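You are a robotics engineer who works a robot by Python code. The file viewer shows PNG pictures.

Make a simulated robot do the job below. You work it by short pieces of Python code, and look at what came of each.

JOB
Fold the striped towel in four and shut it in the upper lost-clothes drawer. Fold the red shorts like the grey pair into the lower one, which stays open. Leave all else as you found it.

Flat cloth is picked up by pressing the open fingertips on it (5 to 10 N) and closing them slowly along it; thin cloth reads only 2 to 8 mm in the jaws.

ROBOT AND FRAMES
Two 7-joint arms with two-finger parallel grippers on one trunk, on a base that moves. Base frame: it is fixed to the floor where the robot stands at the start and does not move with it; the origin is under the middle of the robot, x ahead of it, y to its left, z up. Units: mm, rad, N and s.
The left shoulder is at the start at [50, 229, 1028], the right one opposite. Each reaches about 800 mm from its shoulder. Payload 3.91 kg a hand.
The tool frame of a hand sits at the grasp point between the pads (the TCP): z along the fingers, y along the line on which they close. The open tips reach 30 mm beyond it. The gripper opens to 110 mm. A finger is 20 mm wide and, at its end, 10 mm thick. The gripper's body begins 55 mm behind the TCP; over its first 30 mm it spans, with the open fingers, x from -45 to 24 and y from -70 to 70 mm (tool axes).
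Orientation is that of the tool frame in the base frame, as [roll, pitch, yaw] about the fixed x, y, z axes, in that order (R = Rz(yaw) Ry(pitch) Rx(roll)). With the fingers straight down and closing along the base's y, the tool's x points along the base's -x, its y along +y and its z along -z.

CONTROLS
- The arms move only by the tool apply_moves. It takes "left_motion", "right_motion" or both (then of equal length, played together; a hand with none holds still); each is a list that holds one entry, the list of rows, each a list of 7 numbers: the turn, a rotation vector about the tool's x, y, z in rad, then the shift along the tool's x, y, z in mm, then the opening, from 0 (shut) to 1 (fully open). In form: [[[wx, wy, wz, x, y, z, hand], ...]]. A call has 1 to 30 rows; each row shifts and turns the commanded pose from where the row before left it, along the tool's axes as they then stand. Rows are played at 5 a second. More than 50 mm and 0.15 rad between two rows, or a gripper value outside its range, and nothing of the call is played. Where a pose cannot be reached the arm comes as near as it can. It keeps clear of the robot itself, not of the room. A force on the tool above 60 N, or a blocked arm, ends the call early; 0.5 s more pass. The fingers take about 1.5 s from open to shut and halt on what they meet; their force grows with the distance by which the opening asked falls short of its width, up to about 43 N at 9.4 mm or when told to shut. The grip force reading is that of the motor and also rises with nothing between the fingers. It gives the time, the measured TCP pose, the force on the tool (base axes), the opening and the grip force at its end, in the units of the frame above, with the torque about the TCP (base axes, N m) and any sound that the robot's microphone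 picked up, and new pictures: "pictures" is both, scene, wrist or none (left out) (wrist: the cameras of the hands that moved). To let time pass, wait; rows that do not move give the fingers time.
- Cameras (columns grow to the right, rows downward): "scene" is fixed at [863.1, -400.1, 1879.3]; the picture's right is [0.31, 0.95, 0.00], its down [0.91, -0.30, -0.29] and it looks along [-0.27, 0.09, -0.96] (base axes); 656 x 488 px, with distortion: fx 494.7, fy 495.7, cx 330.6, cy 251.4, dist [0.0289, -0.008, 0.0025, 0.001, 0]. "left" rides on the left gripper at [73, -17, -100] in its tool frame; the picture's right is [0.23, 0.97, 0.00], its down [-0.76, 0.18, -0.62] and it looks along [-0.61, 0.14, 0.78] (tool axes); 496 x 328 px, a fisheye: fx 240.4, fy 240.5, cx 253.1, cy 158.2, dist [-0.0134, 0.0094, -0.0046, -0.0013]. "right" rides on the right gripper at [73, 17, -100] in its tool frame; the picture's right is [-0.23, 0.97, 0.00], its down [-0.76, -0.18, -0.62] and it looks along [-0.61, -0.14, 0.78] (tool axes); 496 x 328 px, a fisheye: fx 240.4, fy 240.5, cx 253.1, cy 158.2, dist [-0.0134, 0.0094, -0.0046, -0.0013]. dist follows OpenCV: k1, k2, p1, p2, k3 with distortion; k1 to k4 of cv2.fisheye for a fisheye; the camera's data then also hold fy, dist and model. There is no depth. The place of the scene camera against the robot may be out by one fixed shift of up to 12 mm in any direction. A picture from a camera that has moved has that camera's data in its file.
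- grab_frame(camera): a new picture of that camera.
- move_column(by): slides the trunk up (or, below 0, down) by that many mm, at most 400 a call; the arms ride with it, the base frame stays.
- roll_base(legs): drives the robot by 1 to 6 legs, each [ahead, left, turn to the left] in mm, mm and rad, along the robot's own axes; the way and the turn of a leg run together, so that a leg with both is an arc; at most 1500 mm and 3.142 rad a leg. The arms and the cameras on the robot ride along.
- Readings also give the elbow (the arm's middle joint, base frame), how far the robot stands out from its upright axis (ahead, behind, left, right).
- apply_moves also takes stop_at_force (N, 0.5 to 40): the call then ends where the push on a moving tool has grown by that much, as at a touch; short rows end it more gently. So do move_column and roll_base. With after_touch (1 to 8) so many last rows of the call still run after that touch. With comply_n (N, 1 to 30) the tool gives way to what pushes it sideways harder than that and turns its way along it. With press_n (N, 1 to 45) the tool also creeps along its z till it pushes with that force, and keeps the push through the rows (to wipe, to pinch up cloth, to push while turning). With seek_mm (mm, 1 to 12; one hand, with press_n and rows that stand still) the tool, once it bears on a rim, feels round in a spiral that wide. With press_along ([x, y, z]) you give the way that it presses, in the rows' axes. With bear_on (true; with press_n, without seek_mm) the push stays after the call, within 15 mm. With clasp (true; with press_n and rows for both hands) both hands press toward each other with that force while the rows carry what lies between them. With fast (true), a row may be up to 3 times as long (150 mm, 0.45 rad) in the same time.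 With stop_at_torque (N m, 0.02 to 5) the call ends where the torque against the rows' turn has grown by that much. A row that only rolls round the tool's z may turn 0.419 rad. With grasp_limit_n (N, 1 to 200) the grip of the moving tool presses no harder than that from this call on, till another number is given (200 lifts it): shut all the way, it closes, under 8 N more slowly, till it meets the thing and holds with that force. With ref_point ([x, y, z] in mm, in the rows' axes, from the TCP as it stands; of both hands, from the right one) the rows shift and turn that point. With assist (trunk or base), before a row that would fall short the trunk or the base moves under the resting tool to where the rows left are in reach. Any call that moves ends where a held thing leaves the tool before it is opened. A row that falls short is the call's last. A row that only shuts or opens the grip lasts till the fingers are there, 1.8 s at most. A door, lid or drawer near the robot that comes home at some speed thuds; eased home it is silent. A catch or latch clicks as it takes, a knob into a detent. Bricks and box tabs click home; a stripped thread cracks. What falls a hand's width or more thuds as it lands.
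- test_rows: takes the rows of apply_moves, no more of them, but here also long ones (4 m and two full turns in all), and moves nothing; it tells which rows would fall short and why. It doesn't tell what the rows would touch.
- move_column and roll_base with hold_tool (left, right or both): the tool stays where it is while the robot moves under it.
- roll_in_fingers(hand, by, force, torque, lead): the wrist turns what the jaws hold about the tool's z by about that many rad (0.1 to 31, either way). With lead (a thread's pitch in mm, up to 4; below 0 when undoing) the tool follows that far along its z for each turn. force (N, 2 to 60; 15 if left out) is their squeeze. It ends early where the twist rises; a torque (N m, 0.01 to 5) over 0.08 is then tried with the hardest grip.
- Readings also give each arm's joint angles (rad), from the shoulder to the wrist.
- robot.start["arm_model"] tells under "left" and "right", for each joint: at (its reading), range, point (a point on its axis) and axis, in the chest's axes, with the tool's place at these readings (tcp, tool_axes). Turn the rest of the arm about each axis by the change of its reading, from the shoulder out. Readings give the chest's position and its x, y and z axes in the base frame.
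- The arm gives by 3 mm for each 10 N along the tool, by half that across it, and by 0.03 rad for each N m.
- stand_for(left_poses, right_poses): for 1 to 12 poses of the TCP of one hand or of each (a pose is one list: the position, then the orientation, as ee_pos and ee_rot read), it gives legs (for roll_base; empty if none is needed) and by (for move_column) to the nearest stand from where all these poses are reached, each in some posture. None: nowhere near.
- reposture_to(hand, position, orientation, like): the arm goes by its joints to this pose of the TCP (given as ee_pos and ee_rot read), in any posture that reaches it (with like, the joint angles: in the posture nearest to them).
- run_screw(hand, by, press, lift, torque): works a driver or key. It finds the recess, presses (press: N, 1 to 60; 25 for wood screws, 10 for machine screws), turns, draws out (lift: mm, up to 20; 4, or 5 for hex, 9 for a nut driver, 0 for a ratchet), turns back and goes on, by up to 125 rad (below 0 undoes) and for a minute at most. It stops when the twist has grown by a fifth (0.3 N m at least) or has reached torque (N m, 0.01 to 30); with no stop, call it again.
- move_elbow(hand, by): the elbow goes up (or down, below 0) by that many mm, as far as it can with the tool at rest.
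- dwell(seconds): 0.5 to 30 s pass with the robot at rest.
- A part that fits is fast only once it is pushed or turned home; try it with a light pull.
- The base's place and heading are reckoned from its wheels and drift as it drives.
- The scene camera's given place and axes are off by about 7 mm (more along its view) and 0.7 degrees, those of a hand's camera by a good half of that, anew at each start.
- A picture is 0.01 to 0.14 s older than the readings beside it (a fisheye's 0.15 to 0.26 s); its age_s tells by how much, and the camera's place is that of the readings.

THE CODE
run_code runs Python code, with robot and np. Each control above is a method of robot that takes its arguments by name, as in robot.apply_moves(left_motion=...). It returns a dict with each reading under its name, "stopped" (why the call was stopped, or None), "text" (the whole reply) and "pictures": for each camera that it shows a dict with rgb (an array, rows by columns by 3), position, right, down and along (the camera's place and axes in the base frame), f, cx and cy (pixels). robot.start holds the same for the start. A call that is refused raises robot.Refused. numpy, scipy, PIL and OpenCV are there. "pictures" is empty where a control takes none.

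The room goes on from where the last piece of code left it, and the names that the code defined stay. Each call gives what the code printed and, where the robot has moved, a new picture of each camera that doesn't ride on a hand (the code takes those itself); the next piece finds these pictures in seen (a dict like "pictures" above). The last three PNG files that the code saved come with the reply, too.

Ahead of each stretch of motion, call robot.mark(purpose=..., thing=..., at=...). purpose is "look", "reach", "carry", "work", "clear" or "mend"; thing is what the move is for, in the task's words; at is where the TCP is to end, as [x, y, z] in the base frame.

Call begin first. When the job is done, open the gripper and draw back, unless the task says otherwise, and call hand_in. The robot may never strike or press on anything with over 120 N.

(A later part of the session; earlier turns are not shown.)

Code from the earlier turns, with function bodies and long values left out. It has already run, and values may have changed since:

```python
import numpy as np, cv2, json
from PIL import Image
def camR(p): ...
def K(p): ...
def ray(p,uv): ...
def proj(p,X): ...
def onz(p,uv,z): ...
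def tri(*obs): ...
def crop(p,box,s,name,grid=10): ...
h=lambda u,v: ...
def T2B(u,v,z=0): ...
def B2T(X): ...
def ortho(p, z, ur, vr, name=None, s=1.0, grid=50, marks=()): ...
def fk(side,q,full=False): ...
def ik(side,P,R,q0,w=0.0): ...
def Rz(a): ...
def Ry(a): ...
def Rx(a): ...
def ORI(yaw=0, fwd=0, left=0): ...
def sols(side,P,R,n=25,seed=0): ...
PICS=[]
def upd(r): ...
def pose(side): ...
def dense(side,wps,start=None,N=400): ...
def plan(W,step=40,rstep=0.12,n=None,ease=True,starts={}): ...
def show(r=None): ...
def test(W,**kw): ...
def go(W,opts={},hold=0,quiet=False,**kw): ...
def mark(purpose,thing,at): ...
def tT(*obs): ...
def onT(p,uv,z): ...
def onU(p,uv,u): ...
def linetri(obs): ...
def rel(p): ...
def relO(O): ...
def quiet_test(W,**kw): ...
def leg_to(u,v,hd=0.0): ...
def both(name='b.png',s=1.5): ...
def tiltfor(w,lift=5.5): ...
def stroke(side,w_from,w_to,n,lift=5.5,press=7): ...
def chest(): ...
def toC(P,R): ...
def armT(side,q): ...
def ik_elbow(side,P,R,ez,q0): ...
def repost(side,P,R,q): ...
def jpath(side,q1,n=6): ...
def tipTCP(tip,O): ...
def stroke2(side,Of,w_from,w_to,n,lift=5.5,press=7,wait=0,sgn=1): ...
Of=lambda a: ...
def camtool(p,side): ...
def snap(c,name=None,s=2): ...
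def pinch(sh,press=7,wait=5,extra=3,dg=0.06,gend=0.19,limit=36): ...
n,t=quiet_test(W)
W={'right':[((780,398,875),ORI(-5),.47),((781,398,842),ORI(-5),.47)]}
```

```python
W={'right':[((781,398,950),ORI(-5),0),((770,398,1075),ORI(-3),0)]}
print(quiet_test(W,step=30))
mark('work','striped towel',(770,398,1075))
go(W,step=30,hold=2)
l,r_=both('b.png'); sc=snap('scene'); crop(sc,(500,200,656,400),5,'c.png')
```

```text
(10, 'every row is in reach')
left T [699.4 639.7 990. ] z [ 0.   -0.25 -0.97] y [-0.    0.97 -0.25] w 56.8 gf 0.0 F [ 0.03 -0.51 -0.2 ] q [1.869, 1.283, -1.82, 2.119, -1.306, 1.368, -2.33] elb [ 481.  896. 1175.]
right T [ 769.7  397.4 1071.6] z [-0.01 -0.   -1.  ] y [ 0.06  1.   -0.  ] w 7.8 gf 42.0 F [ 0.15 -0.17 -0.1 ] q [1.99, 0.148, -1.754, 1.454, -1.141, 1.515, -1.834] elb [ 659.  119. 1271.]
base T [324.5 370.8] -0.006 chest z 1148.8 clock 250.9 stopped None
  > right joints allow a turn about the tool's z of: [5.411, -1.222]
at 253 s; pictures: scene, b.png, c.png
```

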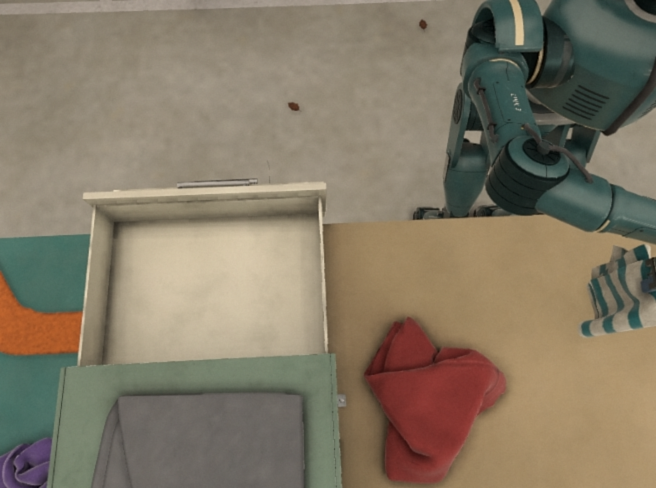

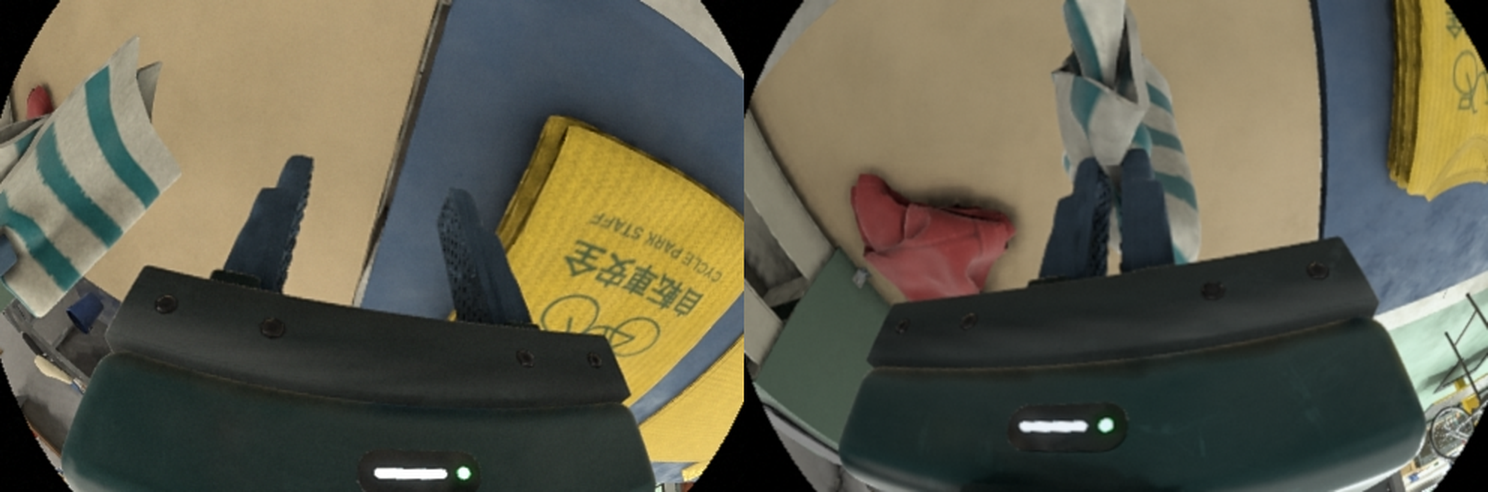

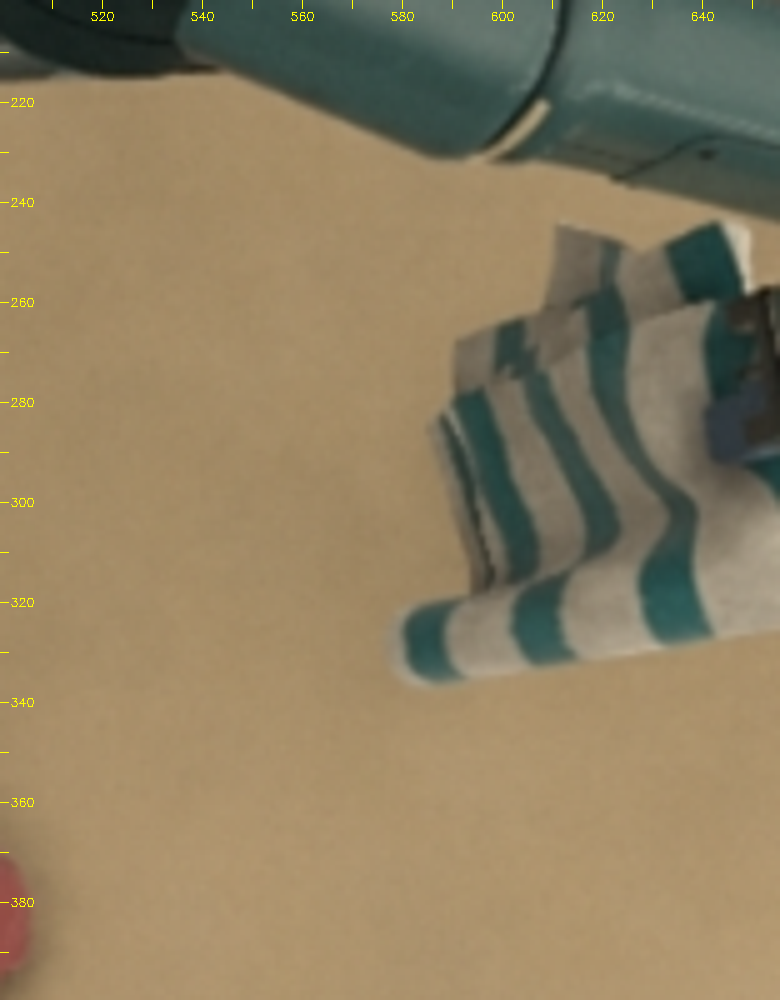

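```python
crop(r_,(160,0,340,200),5,'c1.png'); crop(l,(0,0,160,230),5,'c2.png')
```

```text
at 253 s; pictures: c1.png, c2.png
```

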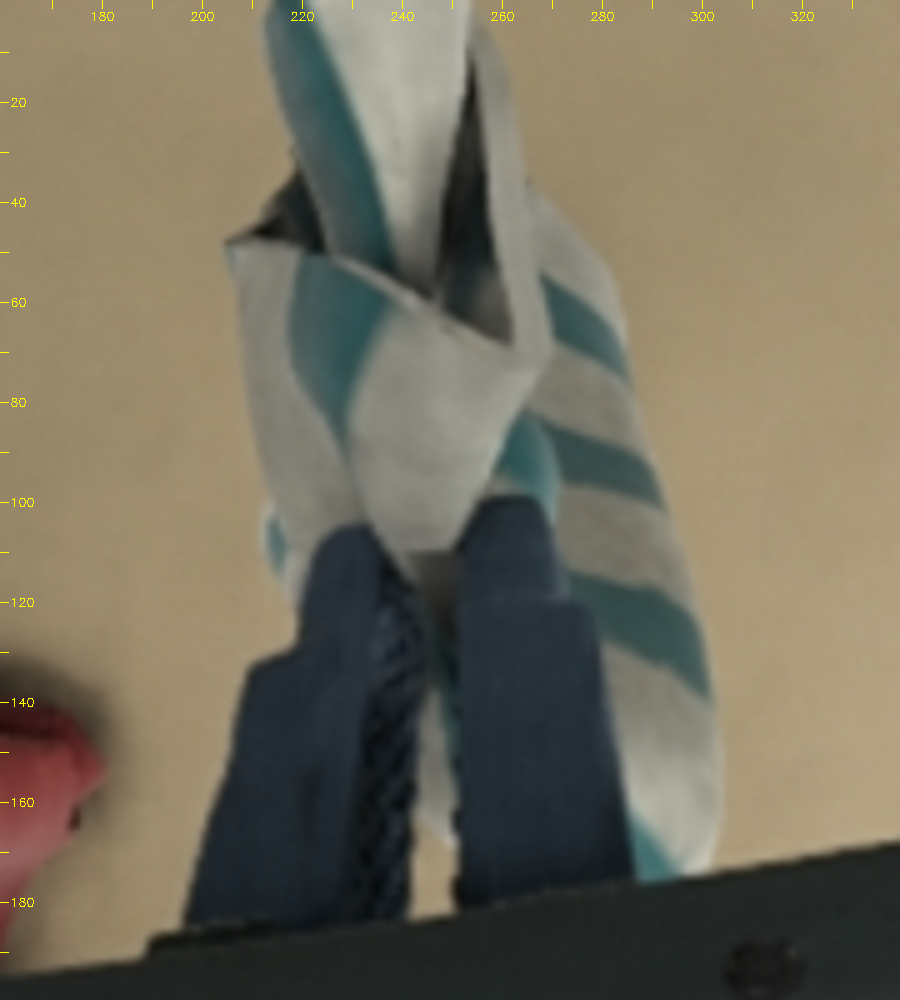

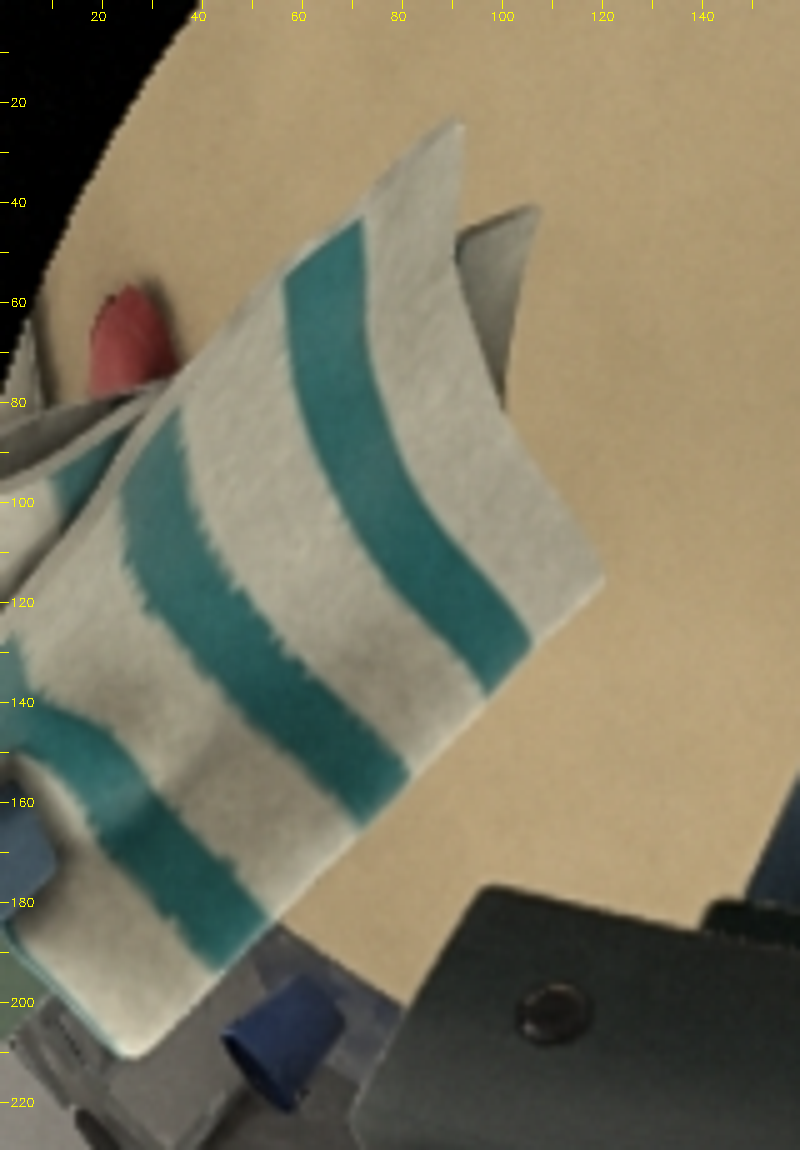

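```python
mark('carry','striped towel',(725,-212,1325))
r=upd(robot.move_column(by=130)); show(r)
P,R=pose('right'); PL,RL=pose('left')
W={'right':[((745,260,1330),ORI(0),0)],'left':[((700,600,PL[2]+10),ORI(0),.52)]}
print(quiet_test(W,step=30))
```

```text
left T [ 699.5  639.7 1118.9] z [ 0.   -0.25 -0.97] y [ 0.    0.97 -0.25] w 56.8 gf 0.0 F [ 0.18 -0.68 -0.2 ] q [1.866, 1.281, -1.817, 2.117, -1.307, 1.368, -2.33] elb [ 481.  895. 1305.]
right T [ 769.9  397.4 1200.5] z [-0.01 -0.   -1.  ] y [ 0.05  1.   -0.  ] w 7.8 gf 42.2 F [ 0.46 -0.18  0.2 ] q [1.991, 0.148, -1.759, 1.456, -1.138, 1.511, -1.841] elb [ 659.  119. 1402.]
base T [324.5 370.8] -0.006 chest z 1278.5 clock 255.1 stopped None
(9, 'every row is in reach')
at 256 s; pictures: scene
```

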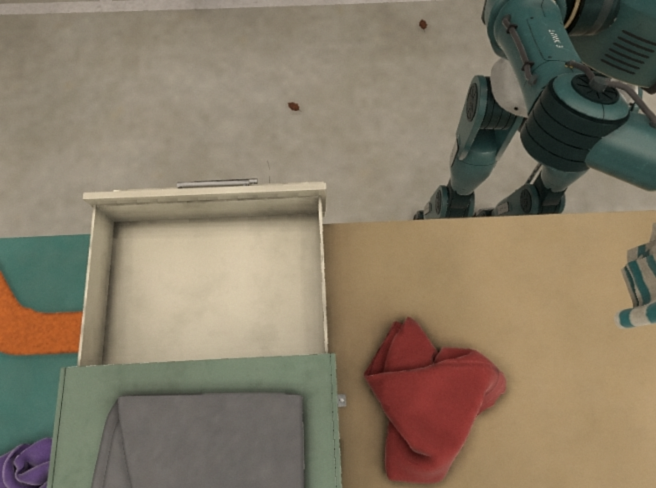

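```python
W={'right':[((745,215,1330),ORI(0),0)],'left':[((700,600,1130),ORI(0),.52)]}
n,t=quiet_test(W,step=30); print(n,t)
if 'every row' in t:
    go(W,step=30)
    r=upd(robot.roll_base(legs=[leg_to(305,-60)])); show(r)
    l,r_=both('b.png'); sc=snap('scene','s.png')
```

```text
10 every row is in reach
left T [ 700.1  600.2 1131.4] z [-0. -0. -1.] y [-0.  1. -0.] w 56.8 gf 0.0 F [ 0.34 -0.11 -0.1 ] q [1.916, 1.025, -1.819, 2.145, -1.393, 1.515, -2.04] elb [ 546.  859. 1334.]
right T [ 743.6  214.2 1330. ] z [ 0.  0. -1.] y [0. 1. 0.] w 7.8 gf 41.9 F [ 0.25 -0.14  0.  ] q [2.218, 0.646, -1.663, 1.639, -1.028, 1.824, -2.107] elb [ 582.  -25. 1434.]
base T [324.5 370.8] -0.006 chest z 1278.5 clock 258.3 stopped None
  > left joints allow a turn about the tool's z of: [0.873, -5.061]
  > right joints allow a turn about the tool's z of: [5.585, -0.873]
left T [ 678.3  170.3 1131.2] z [-0. -0. -1.] y [-0.01  1.   -0.  ] w 56.8 gf 0.0 F [ 0.35 -0.53 -0.3 ] q [1.915, 1.025, -1.819, 2.145, -1.393, 1.513, -2.042] elb [ 522.  429. 1334.]
right T [ 725.3 -215.4 1329.3] z [ 0.  0. -1.] y [-0.01  1.    0.  ] w 7.8 gf 40.9 F [ 0.23 -0.46 -0.1 ] q [2.218, 0.646, -1.665, 1.637, -1.028, 1.824, -2.107] elb [ 565. -455. 1433.]
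base T [310.3 -53.4] 0.005 chest z 1278.6 clock 262.7 stopped None
at 264 s; pictures: scene, b.png, s.png
```

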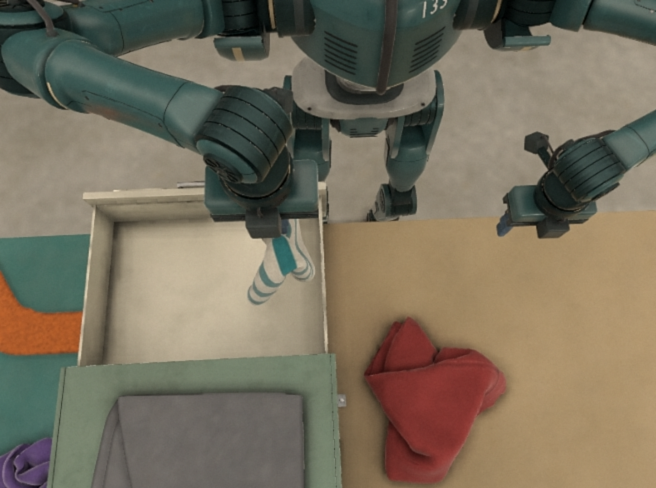

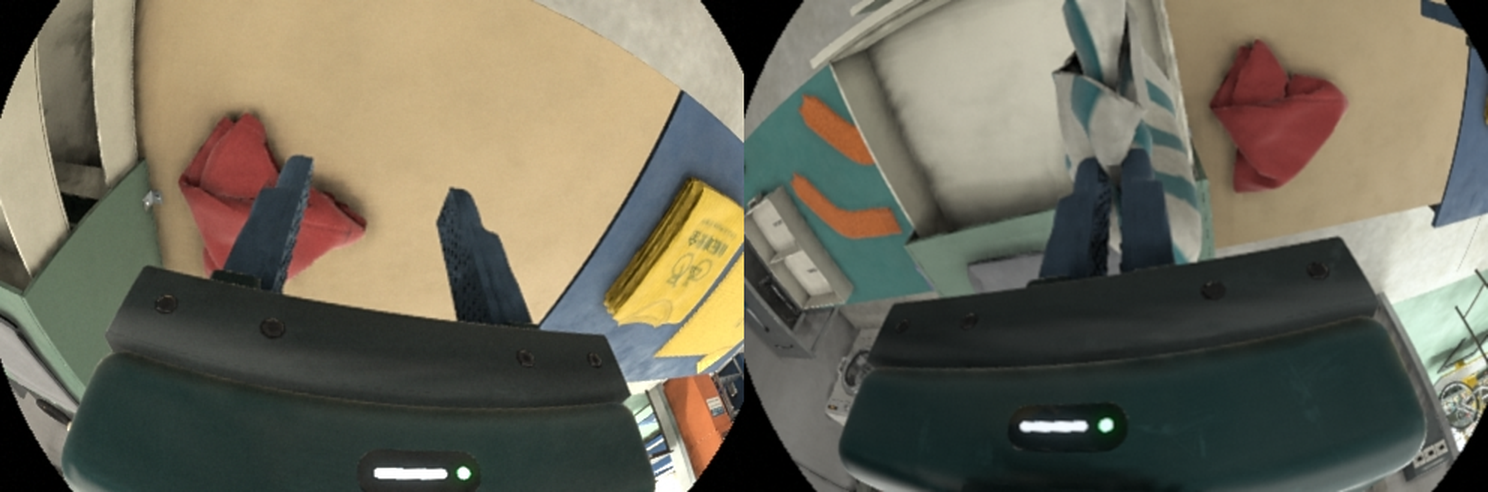

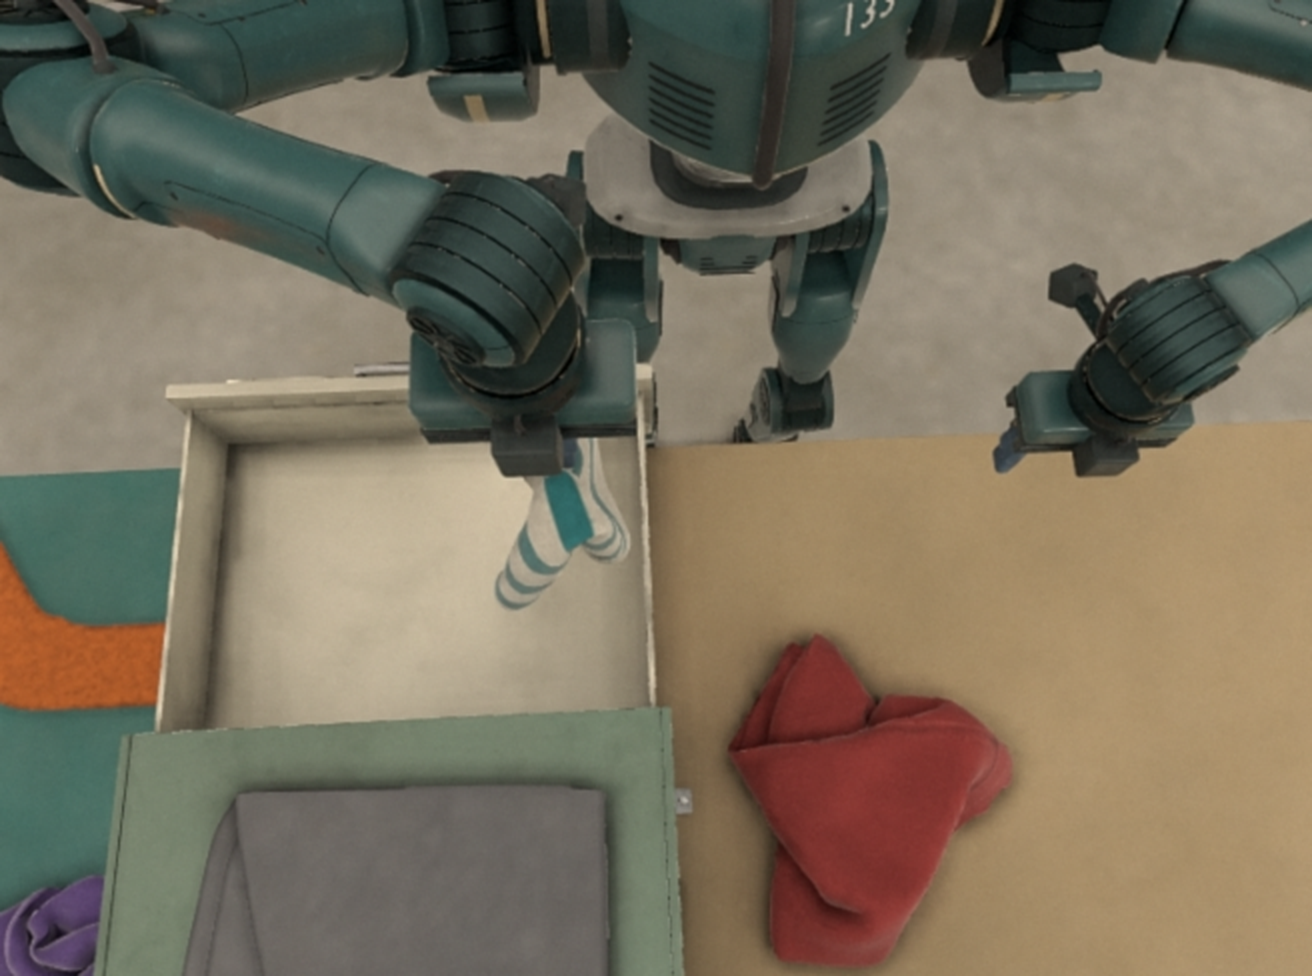

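```python
crop(r_,(40,0,180,170),6,'c1.png'); crop(sc,(70,170,170,270),8,'c2.png')
Ls=[p for c,p in PICS if c=='left']
p=Ls[-2]
def onV(p,uv,v):
    a=B2T(p['position']); b=B2T(onz(p,uv,p['position'][2]-100)); d=b-a
    return np.round(a+d*(v-a[1])/d[1],1)
for uv in [(120,115),(92,23),(107,40),(26,211)]: print(uv,onV(p,uv,415))
```

```text
(120, 115) [815.4 415.  846.6]
(92, 23) [667. 415. 894.]
(107, 40) [693.9 415.  867.8]
(26, 211) [ 833.9  415.  1045.7]
at 264 s; pictures: c1.png, c2.png
```

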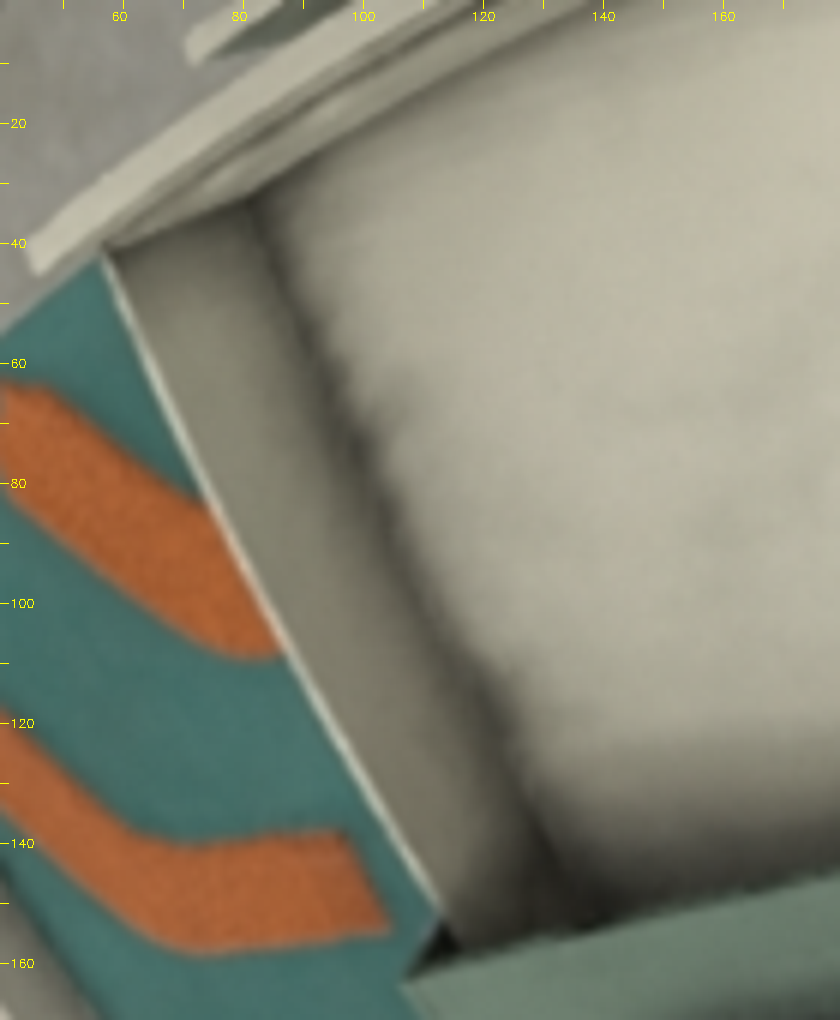

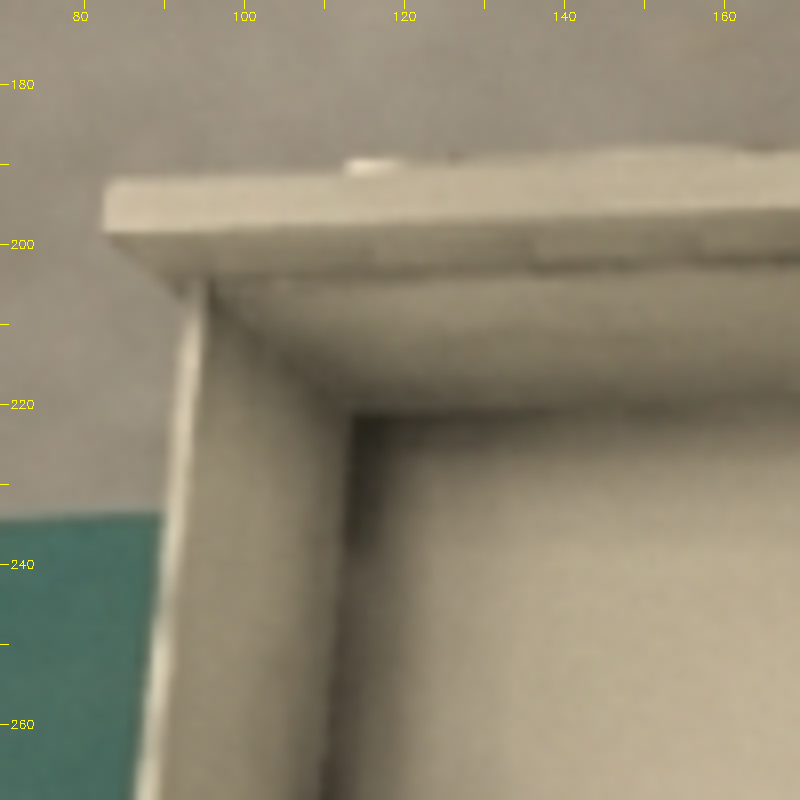

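```python
print('floor',tT((r_,(81.5,32.5)),(sc,(113.5,221.5))))
print('rim',tT((r_,(58,41)),(sc,(95.3,204.5))))
print('front top',tT((r_,(46,45)),(sc,(82.5,198.5))))
print('chest corner',tT((r_,(106,163)),(sc,(61,368))))
for z in (1290,1250,1200,1150,1120): print(z,onT(sc,(256,303),z),onT(sc,(307,280),z))
W={'right':[((728,-340,1290),ORI(0),0),((728,-470,1205),ORI(0),0)]}
print(quiet_test(W,step=30))
```

```text
floor (array([ 590.5, -558.8,  980.5]), [3.3, 3.3])
rim (array([ 588.2, -557.6, 1061.3]), [2.9, 2.9])
front top (array([ 583.7, -571.3, 1081.8]), [1.7, 1.7])
chest corner (array([ 867.9, -574.6, 1085. ]), [1.6, 1.6])
1290 [ 821.4 -244.4 1290. ] [ 796.1 -182.  1290. ]
1250 [ 813.5 -250.1 1250. ] [ 786.5 -183.5 1250. ]
1200 [ 803.6 -257.2 1200. ] [ 774.5 -185.3 1200. ]
1150 [ 793.7 -264.4 1150. ] [ 762.5 -187.2 1150. ]
1120 [ 787.8 -268.7 1120. ] [ 755.3 -188.3 1120. ]
(12, 'every row is in reach')
at 264 s; pictures: scene
```

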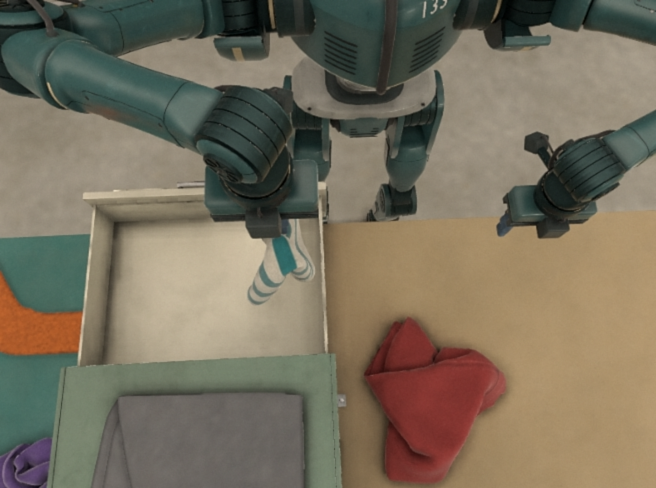

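```python
W={'right':[((735,-360,1290),ORI(0),0),((740,-470,1232),ORI(0),0),((740,-488,1203),ORI(0),0),((740,-420,1183),ORI(0,0,-8),0),((740,-358,1142),ORI(0,0,-16),0)]}
n,t=quiet_test(W,step=28); print(n,t)
if 'every row' in t:
    mark('carry','striped towel',(740,-283,1024))
    go(W,step=28)
    l,r_=both('b.png'); sc=snap('scene'); crop(sc,(60,170,340,400),4,'c.png')
```

```text
20 every row is in reach
left T [ 678.2  171.3 1131.1] z [-0. -0. -1.] y [-0.01  1.   -0.  ] w 56.8 gf 0.1 F [ 0.06 -0.61  0.  ] q [1.916, 1.025, -1.817, 2.145, -1.391, 1.515, -2.042] elb [ 522.  429. 1334.]
right T [ 739.3 -356.8 1141.5] z [ 0.   -0.28 -0.96] y [-0.    0.96 -0.28] w 7.6 gf 40.3 F [-0.17 -0.15 -0.4 ] q [1.946, 0.963, -1.89, 1.904, -1.546, 1.716, -2.246] elb [ 538. -528. 1343.]
base T [310.2 -53.1] 0.005 chest z 1278.0 clock 268.8 stopped None
  > right joints allow a turn about the tool's z of: [5.236, -0.698]
at 269 s; pictures: scene, b.png, c.png
```

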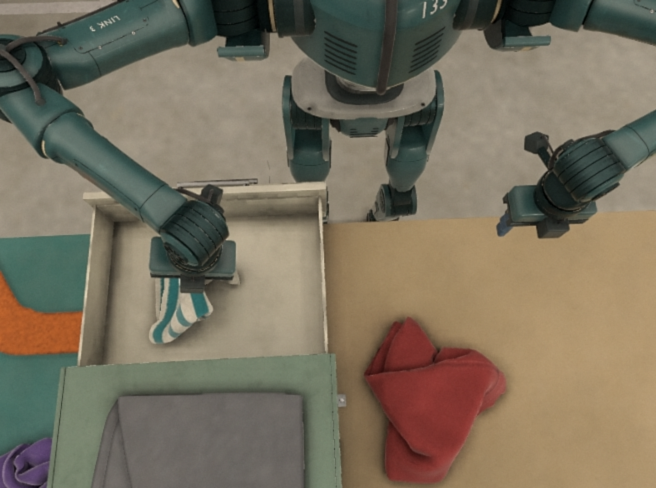

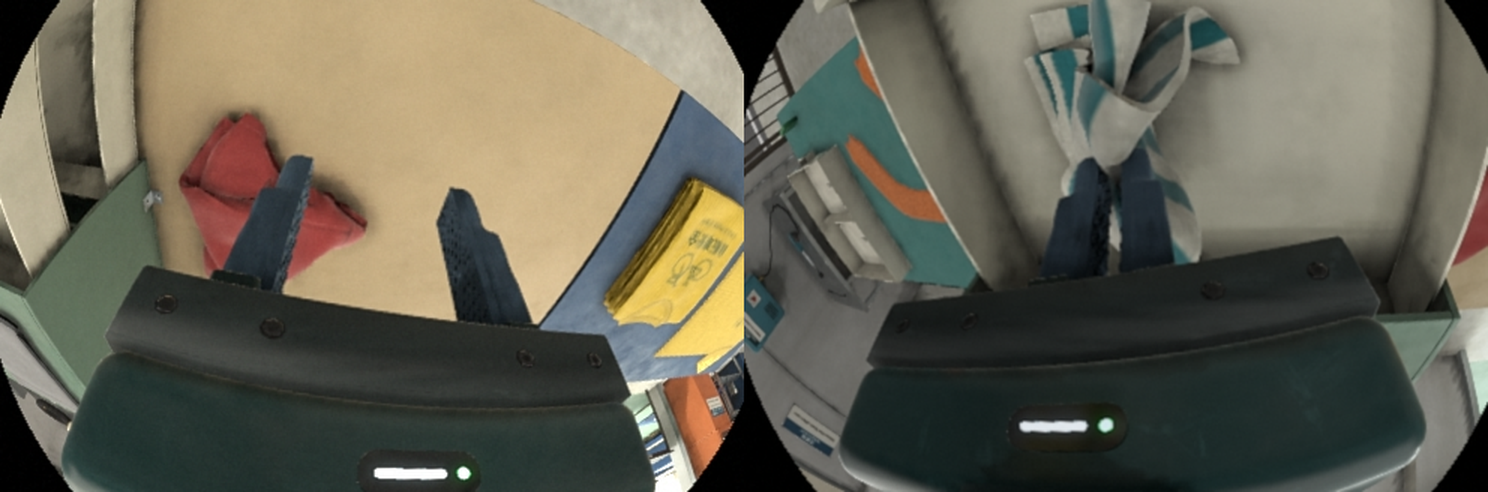

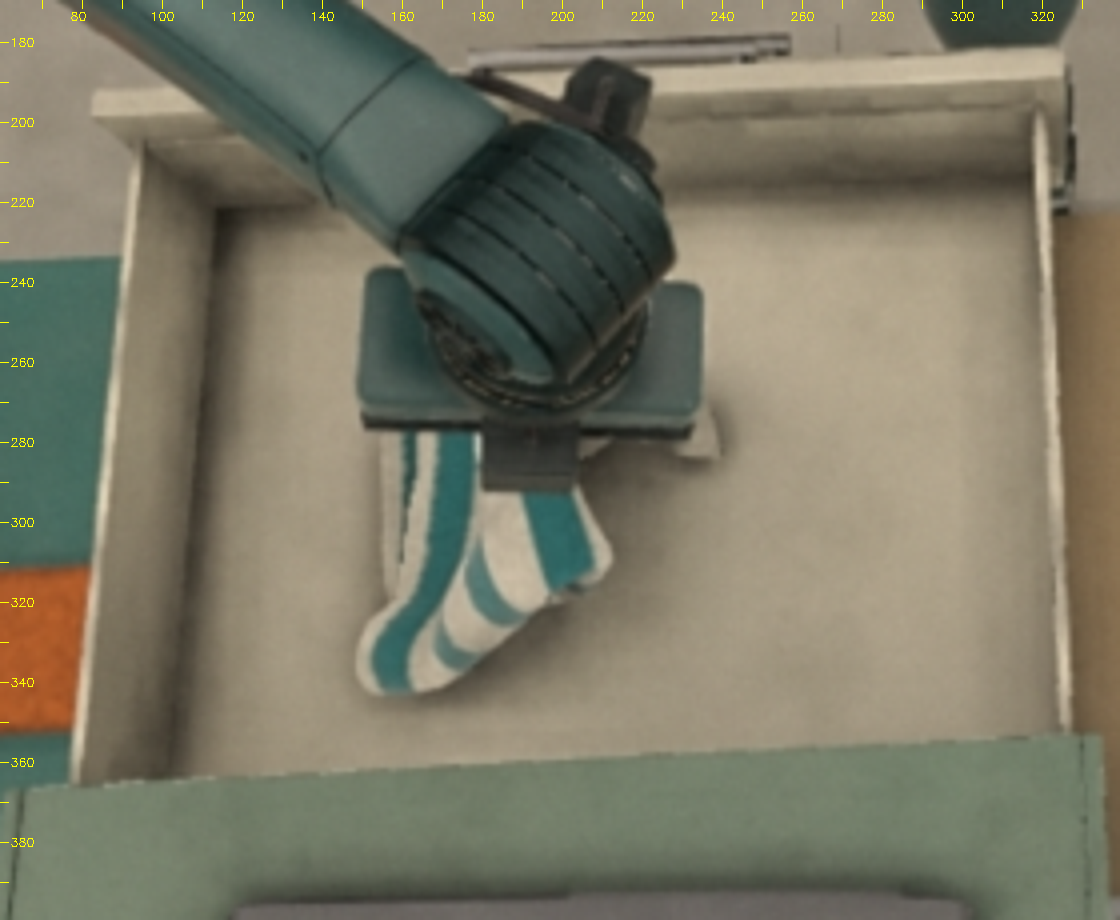

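```python
crop(r_,(160,0,350,200),5,'c1.png')
a=ortho(r_,984,(590,880),(-560,-170),None,2); b=ortho(sc,984,(590,880),(-560,-170),None,2)
Image.fromarray(np.vstack([a,b])).save('o.png')
print(tT((r_,(330,42)),(sc,(239,284))))
```

```text
(array([ 726.1, -315.2,  996.2]), [2.1, 2.1])
at 269 s; pictures: c1.png, o.png
```

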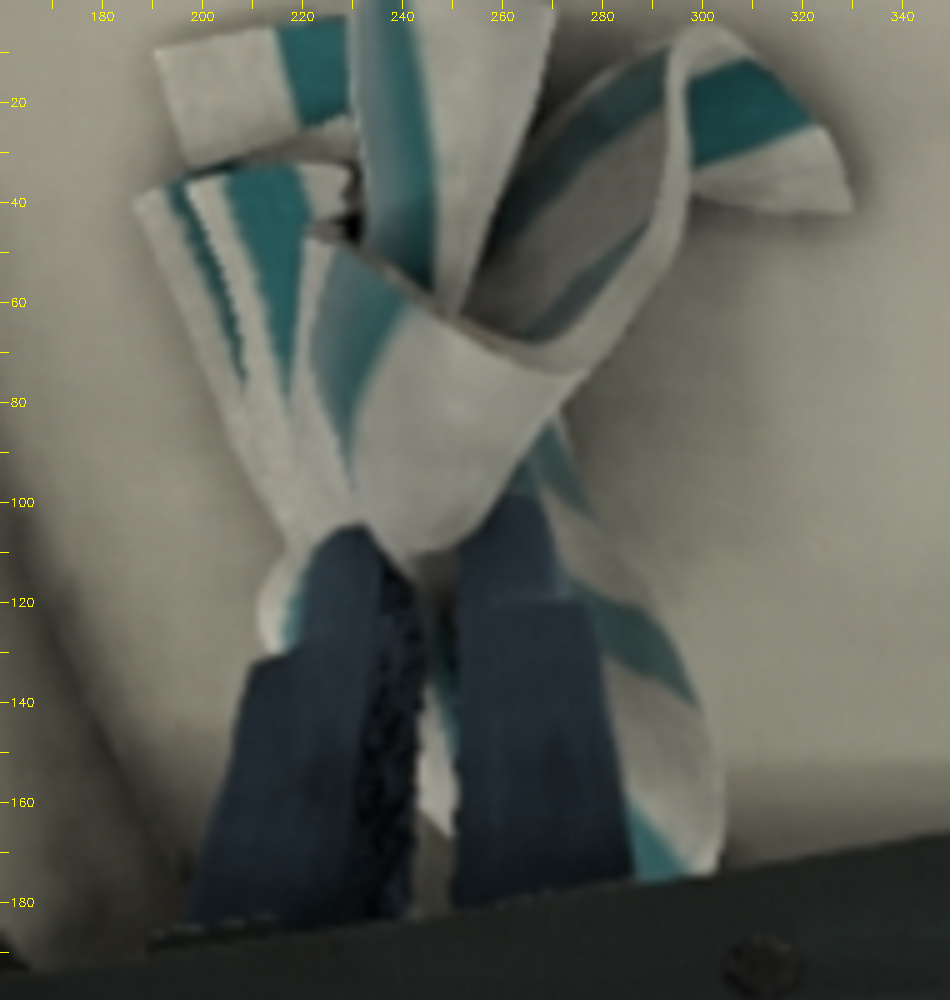

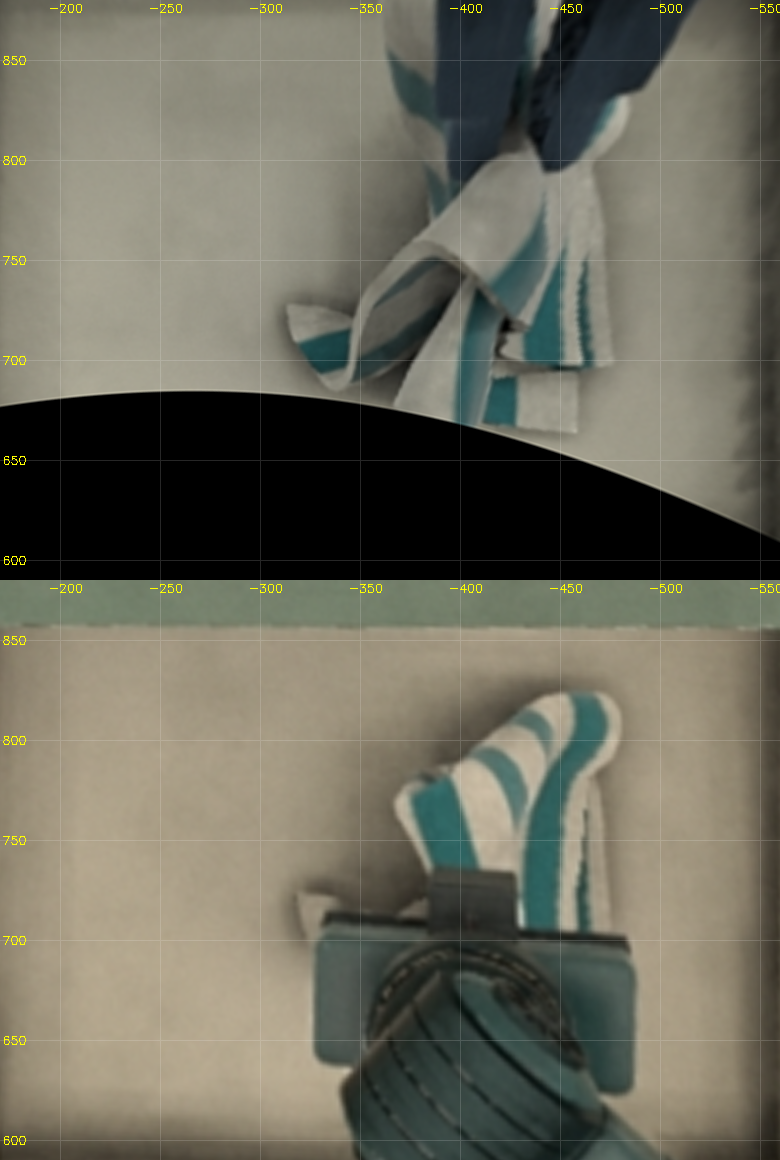

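```python
W={'right':[((737,-345,1230),ORI(0,0,-8),0),((730,-250,1308),ORI(0),0),((730,-125,1300),ORI(0),0),((730,-88,1225),ORI(0),0)]}
n,t=quiet_test(W,step=30); print(n,t)
if 'every row' in t:
    mark('mend','striped towel',(730,-88,1225))
    go(W,step=30,hold=2)
    l,r_=both('b.png'); sc=snap('scene'); crop(sc,(260,150,440,370),4,'c.png')
```

```text
17 every row is in reach
left T [ 678.1  171.3 1131.2] z [-0. -0. -1.] y [-0.01  1.   -0.  ] w 56.8 gf 0.0 F [ 0.03 -0.51  0.  ] q [1.916, 1.025, -1.817, 2.145, -1.391, 1.515, -2.042] elb [ 522.  429. 1333.]
right T [ 729.9  -88.4 1225.3] z [ 0. -0. -1.] y [ 0.  1. -0.] w 7.4 gf 39.9 F [-0.02 -0.32  0.  ] q [2.025, 0.346, -1.696, 1.649, -1.15, 1.574, -1.861] elb [ 626. -370. 1406.]
base T [310.2 -53.1] 0.005 chest z 1277.8 clock 272.7 stopped None
  > right joints allow a turn about the tool's z of: [5.411, -1.222]
at 274 s; pictures: scene, b.png, c.png
```

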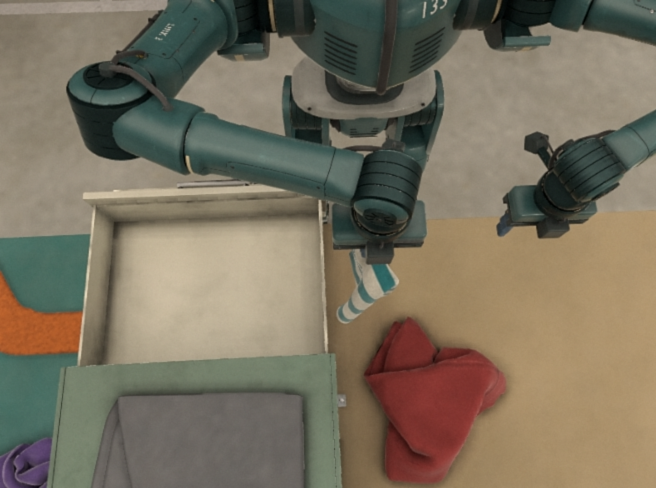

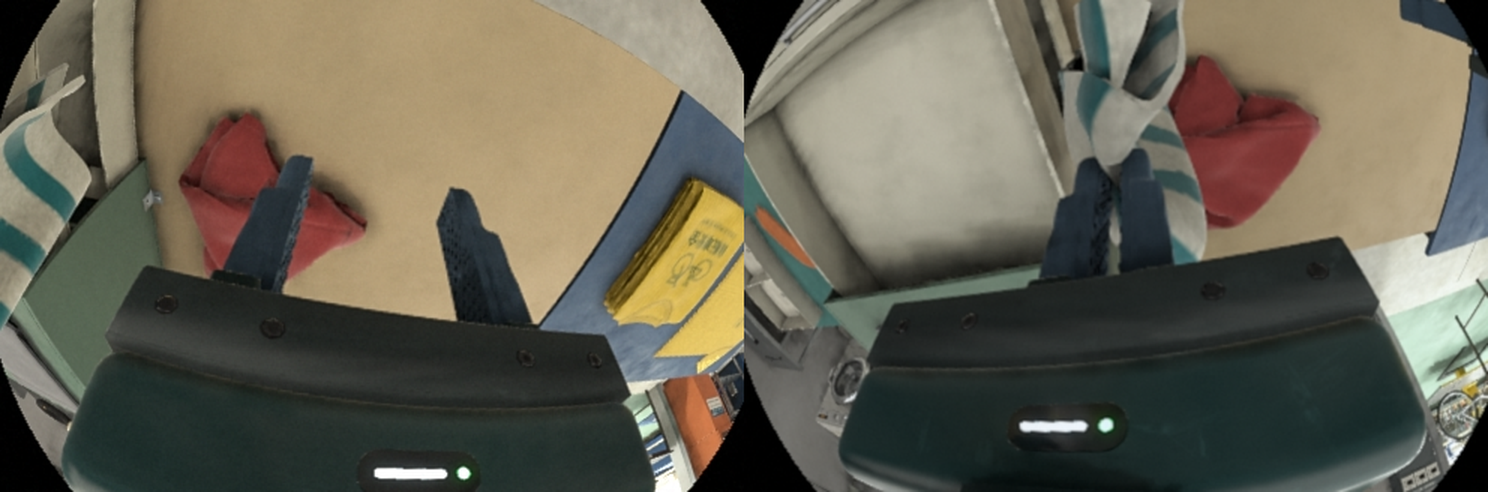

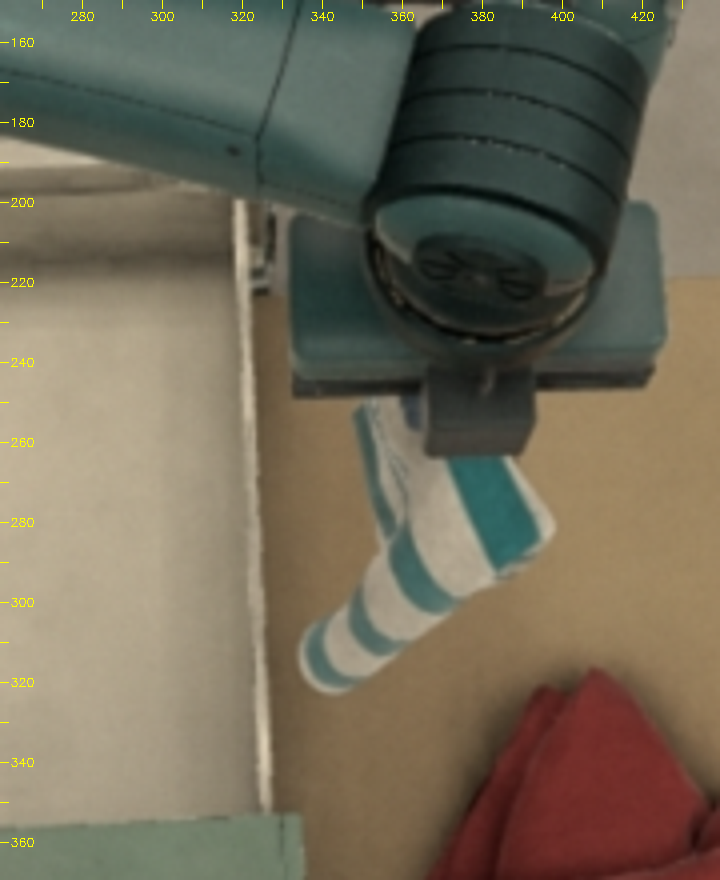

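```python
W={'right':[((732,-165,1180),ORI(0,0,8),0),((735,-265,1125),ORI(0,0,18),0),((738,-325,1062),ORI(0,0,25),0)]}
n,t=quiet_test(W,step=25); print(n,t)
if 'every row' in t:
    mark('carry','striped towel',(738,-432,1024))
    go(W,step=25)
    l,r_=both('b.png'); sc=snap('scene'); crop(sc,(100,170,380,400),4,'c.png')
```

```text
15 every row is in reach
left T [ 678.2  171.3 1131.2] z [-0.   -0.01 -1.  ] y [-0.01  1.   -0.01] w 56.8 gf 0.0 F [ 0.1  -0.39 -0.3 ] q [1.916, 1.025, -1.817, 2.145, -1.391, 1.515, -2.042] elb [ 522.  429. 1333.]
right T [ 737.8 -324.9 1061.5] z [-0.01  0.42 -0.91] y [0.   0.91 0.42] w 7.1 gf 38.9 F [ 0.83 -0.4   1.  ] q [1.627, 1.196, -1.78, 1.831, -1.211, 1.175, -2.609] elb [ 489. -566. 1281.]
base T [310.2 -53.1] 0.005 chest z 1277.8 clock 278.6 stopped None
  > right joints allow a turn about the tool's z of: [5.76, -0.349]
at 279 s; pictures: scene, b.png, c.png
```

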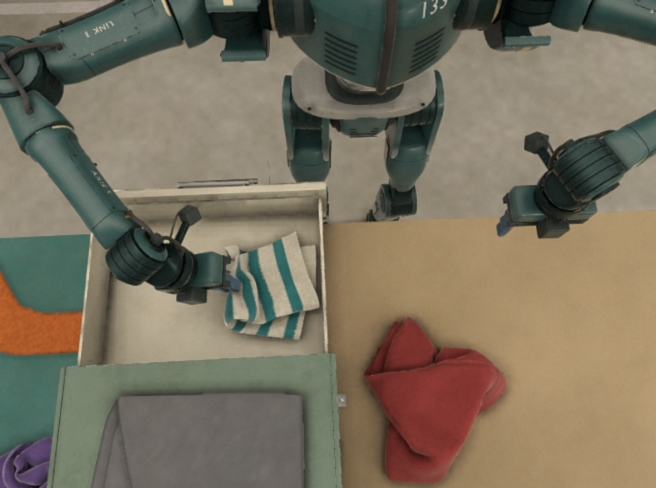

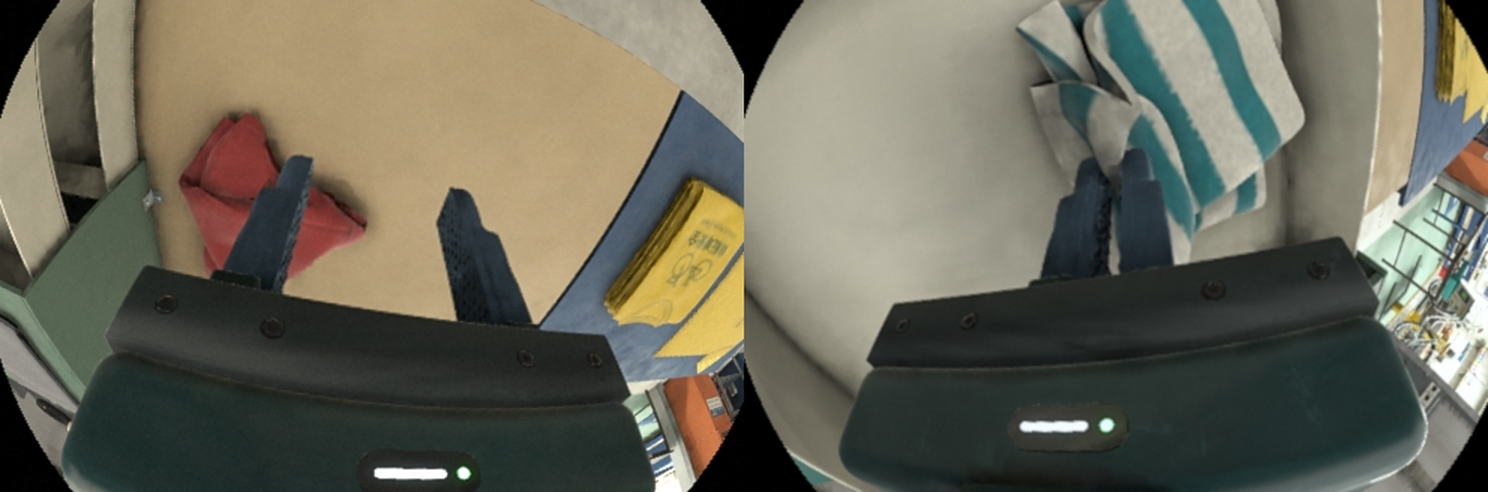

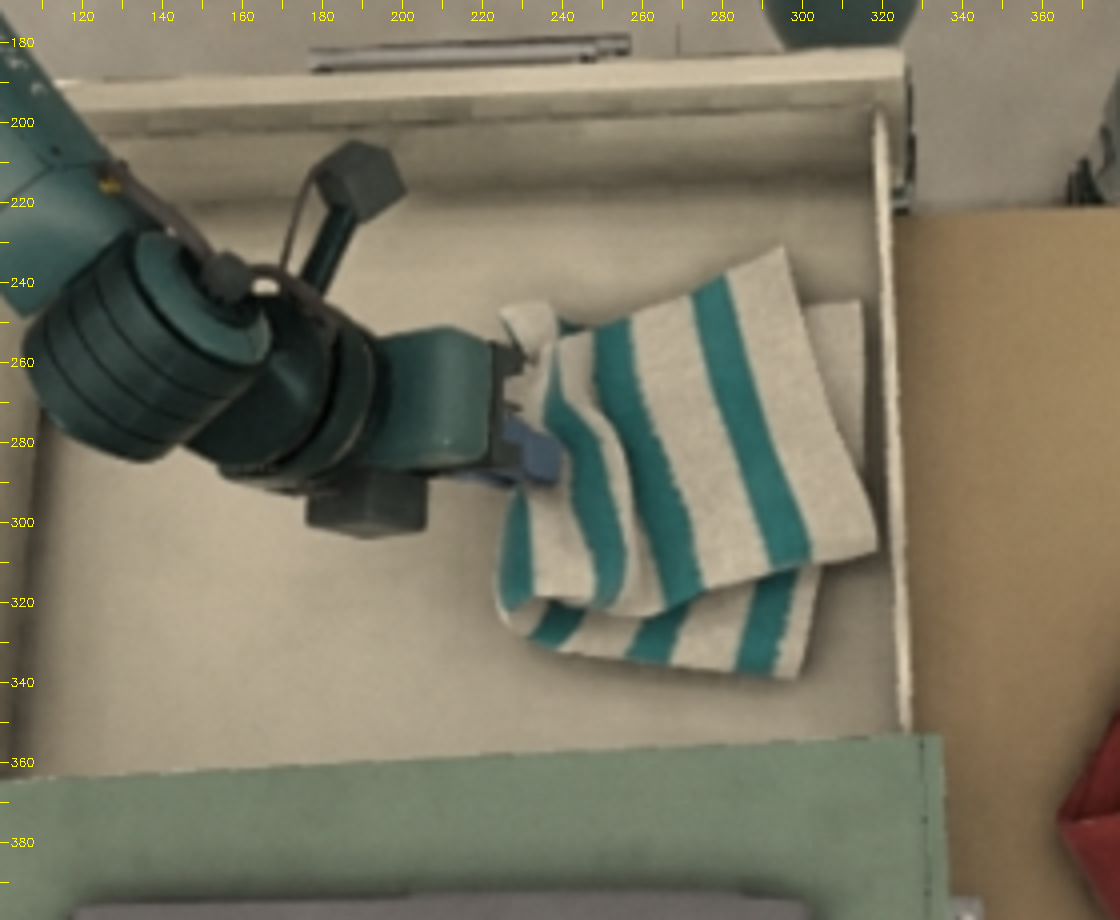

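```python
print(tT((r_,(374,83)),(sc,(318,307))), tT((r_,(347,137)),(sc,(299,339))))
a=ortho(r_,990,(590,880),(-460,-140),None,2.5); b=ortho(sc,990,(590,880),(-460,-140),None,2.5)
Image.fromarray(np.hstack([a,b])).save('o.png'); crop(r_,(160,0,420,200),4,'c1.png')
```

```text
(array([ 773.3, -171. , 1010.4]), [6.5, 6.5]) (array([ 828.3, -206.1, 1003.1]), [5.8, 5.8])
at 279 s; pictures: o.png, c1.png
```

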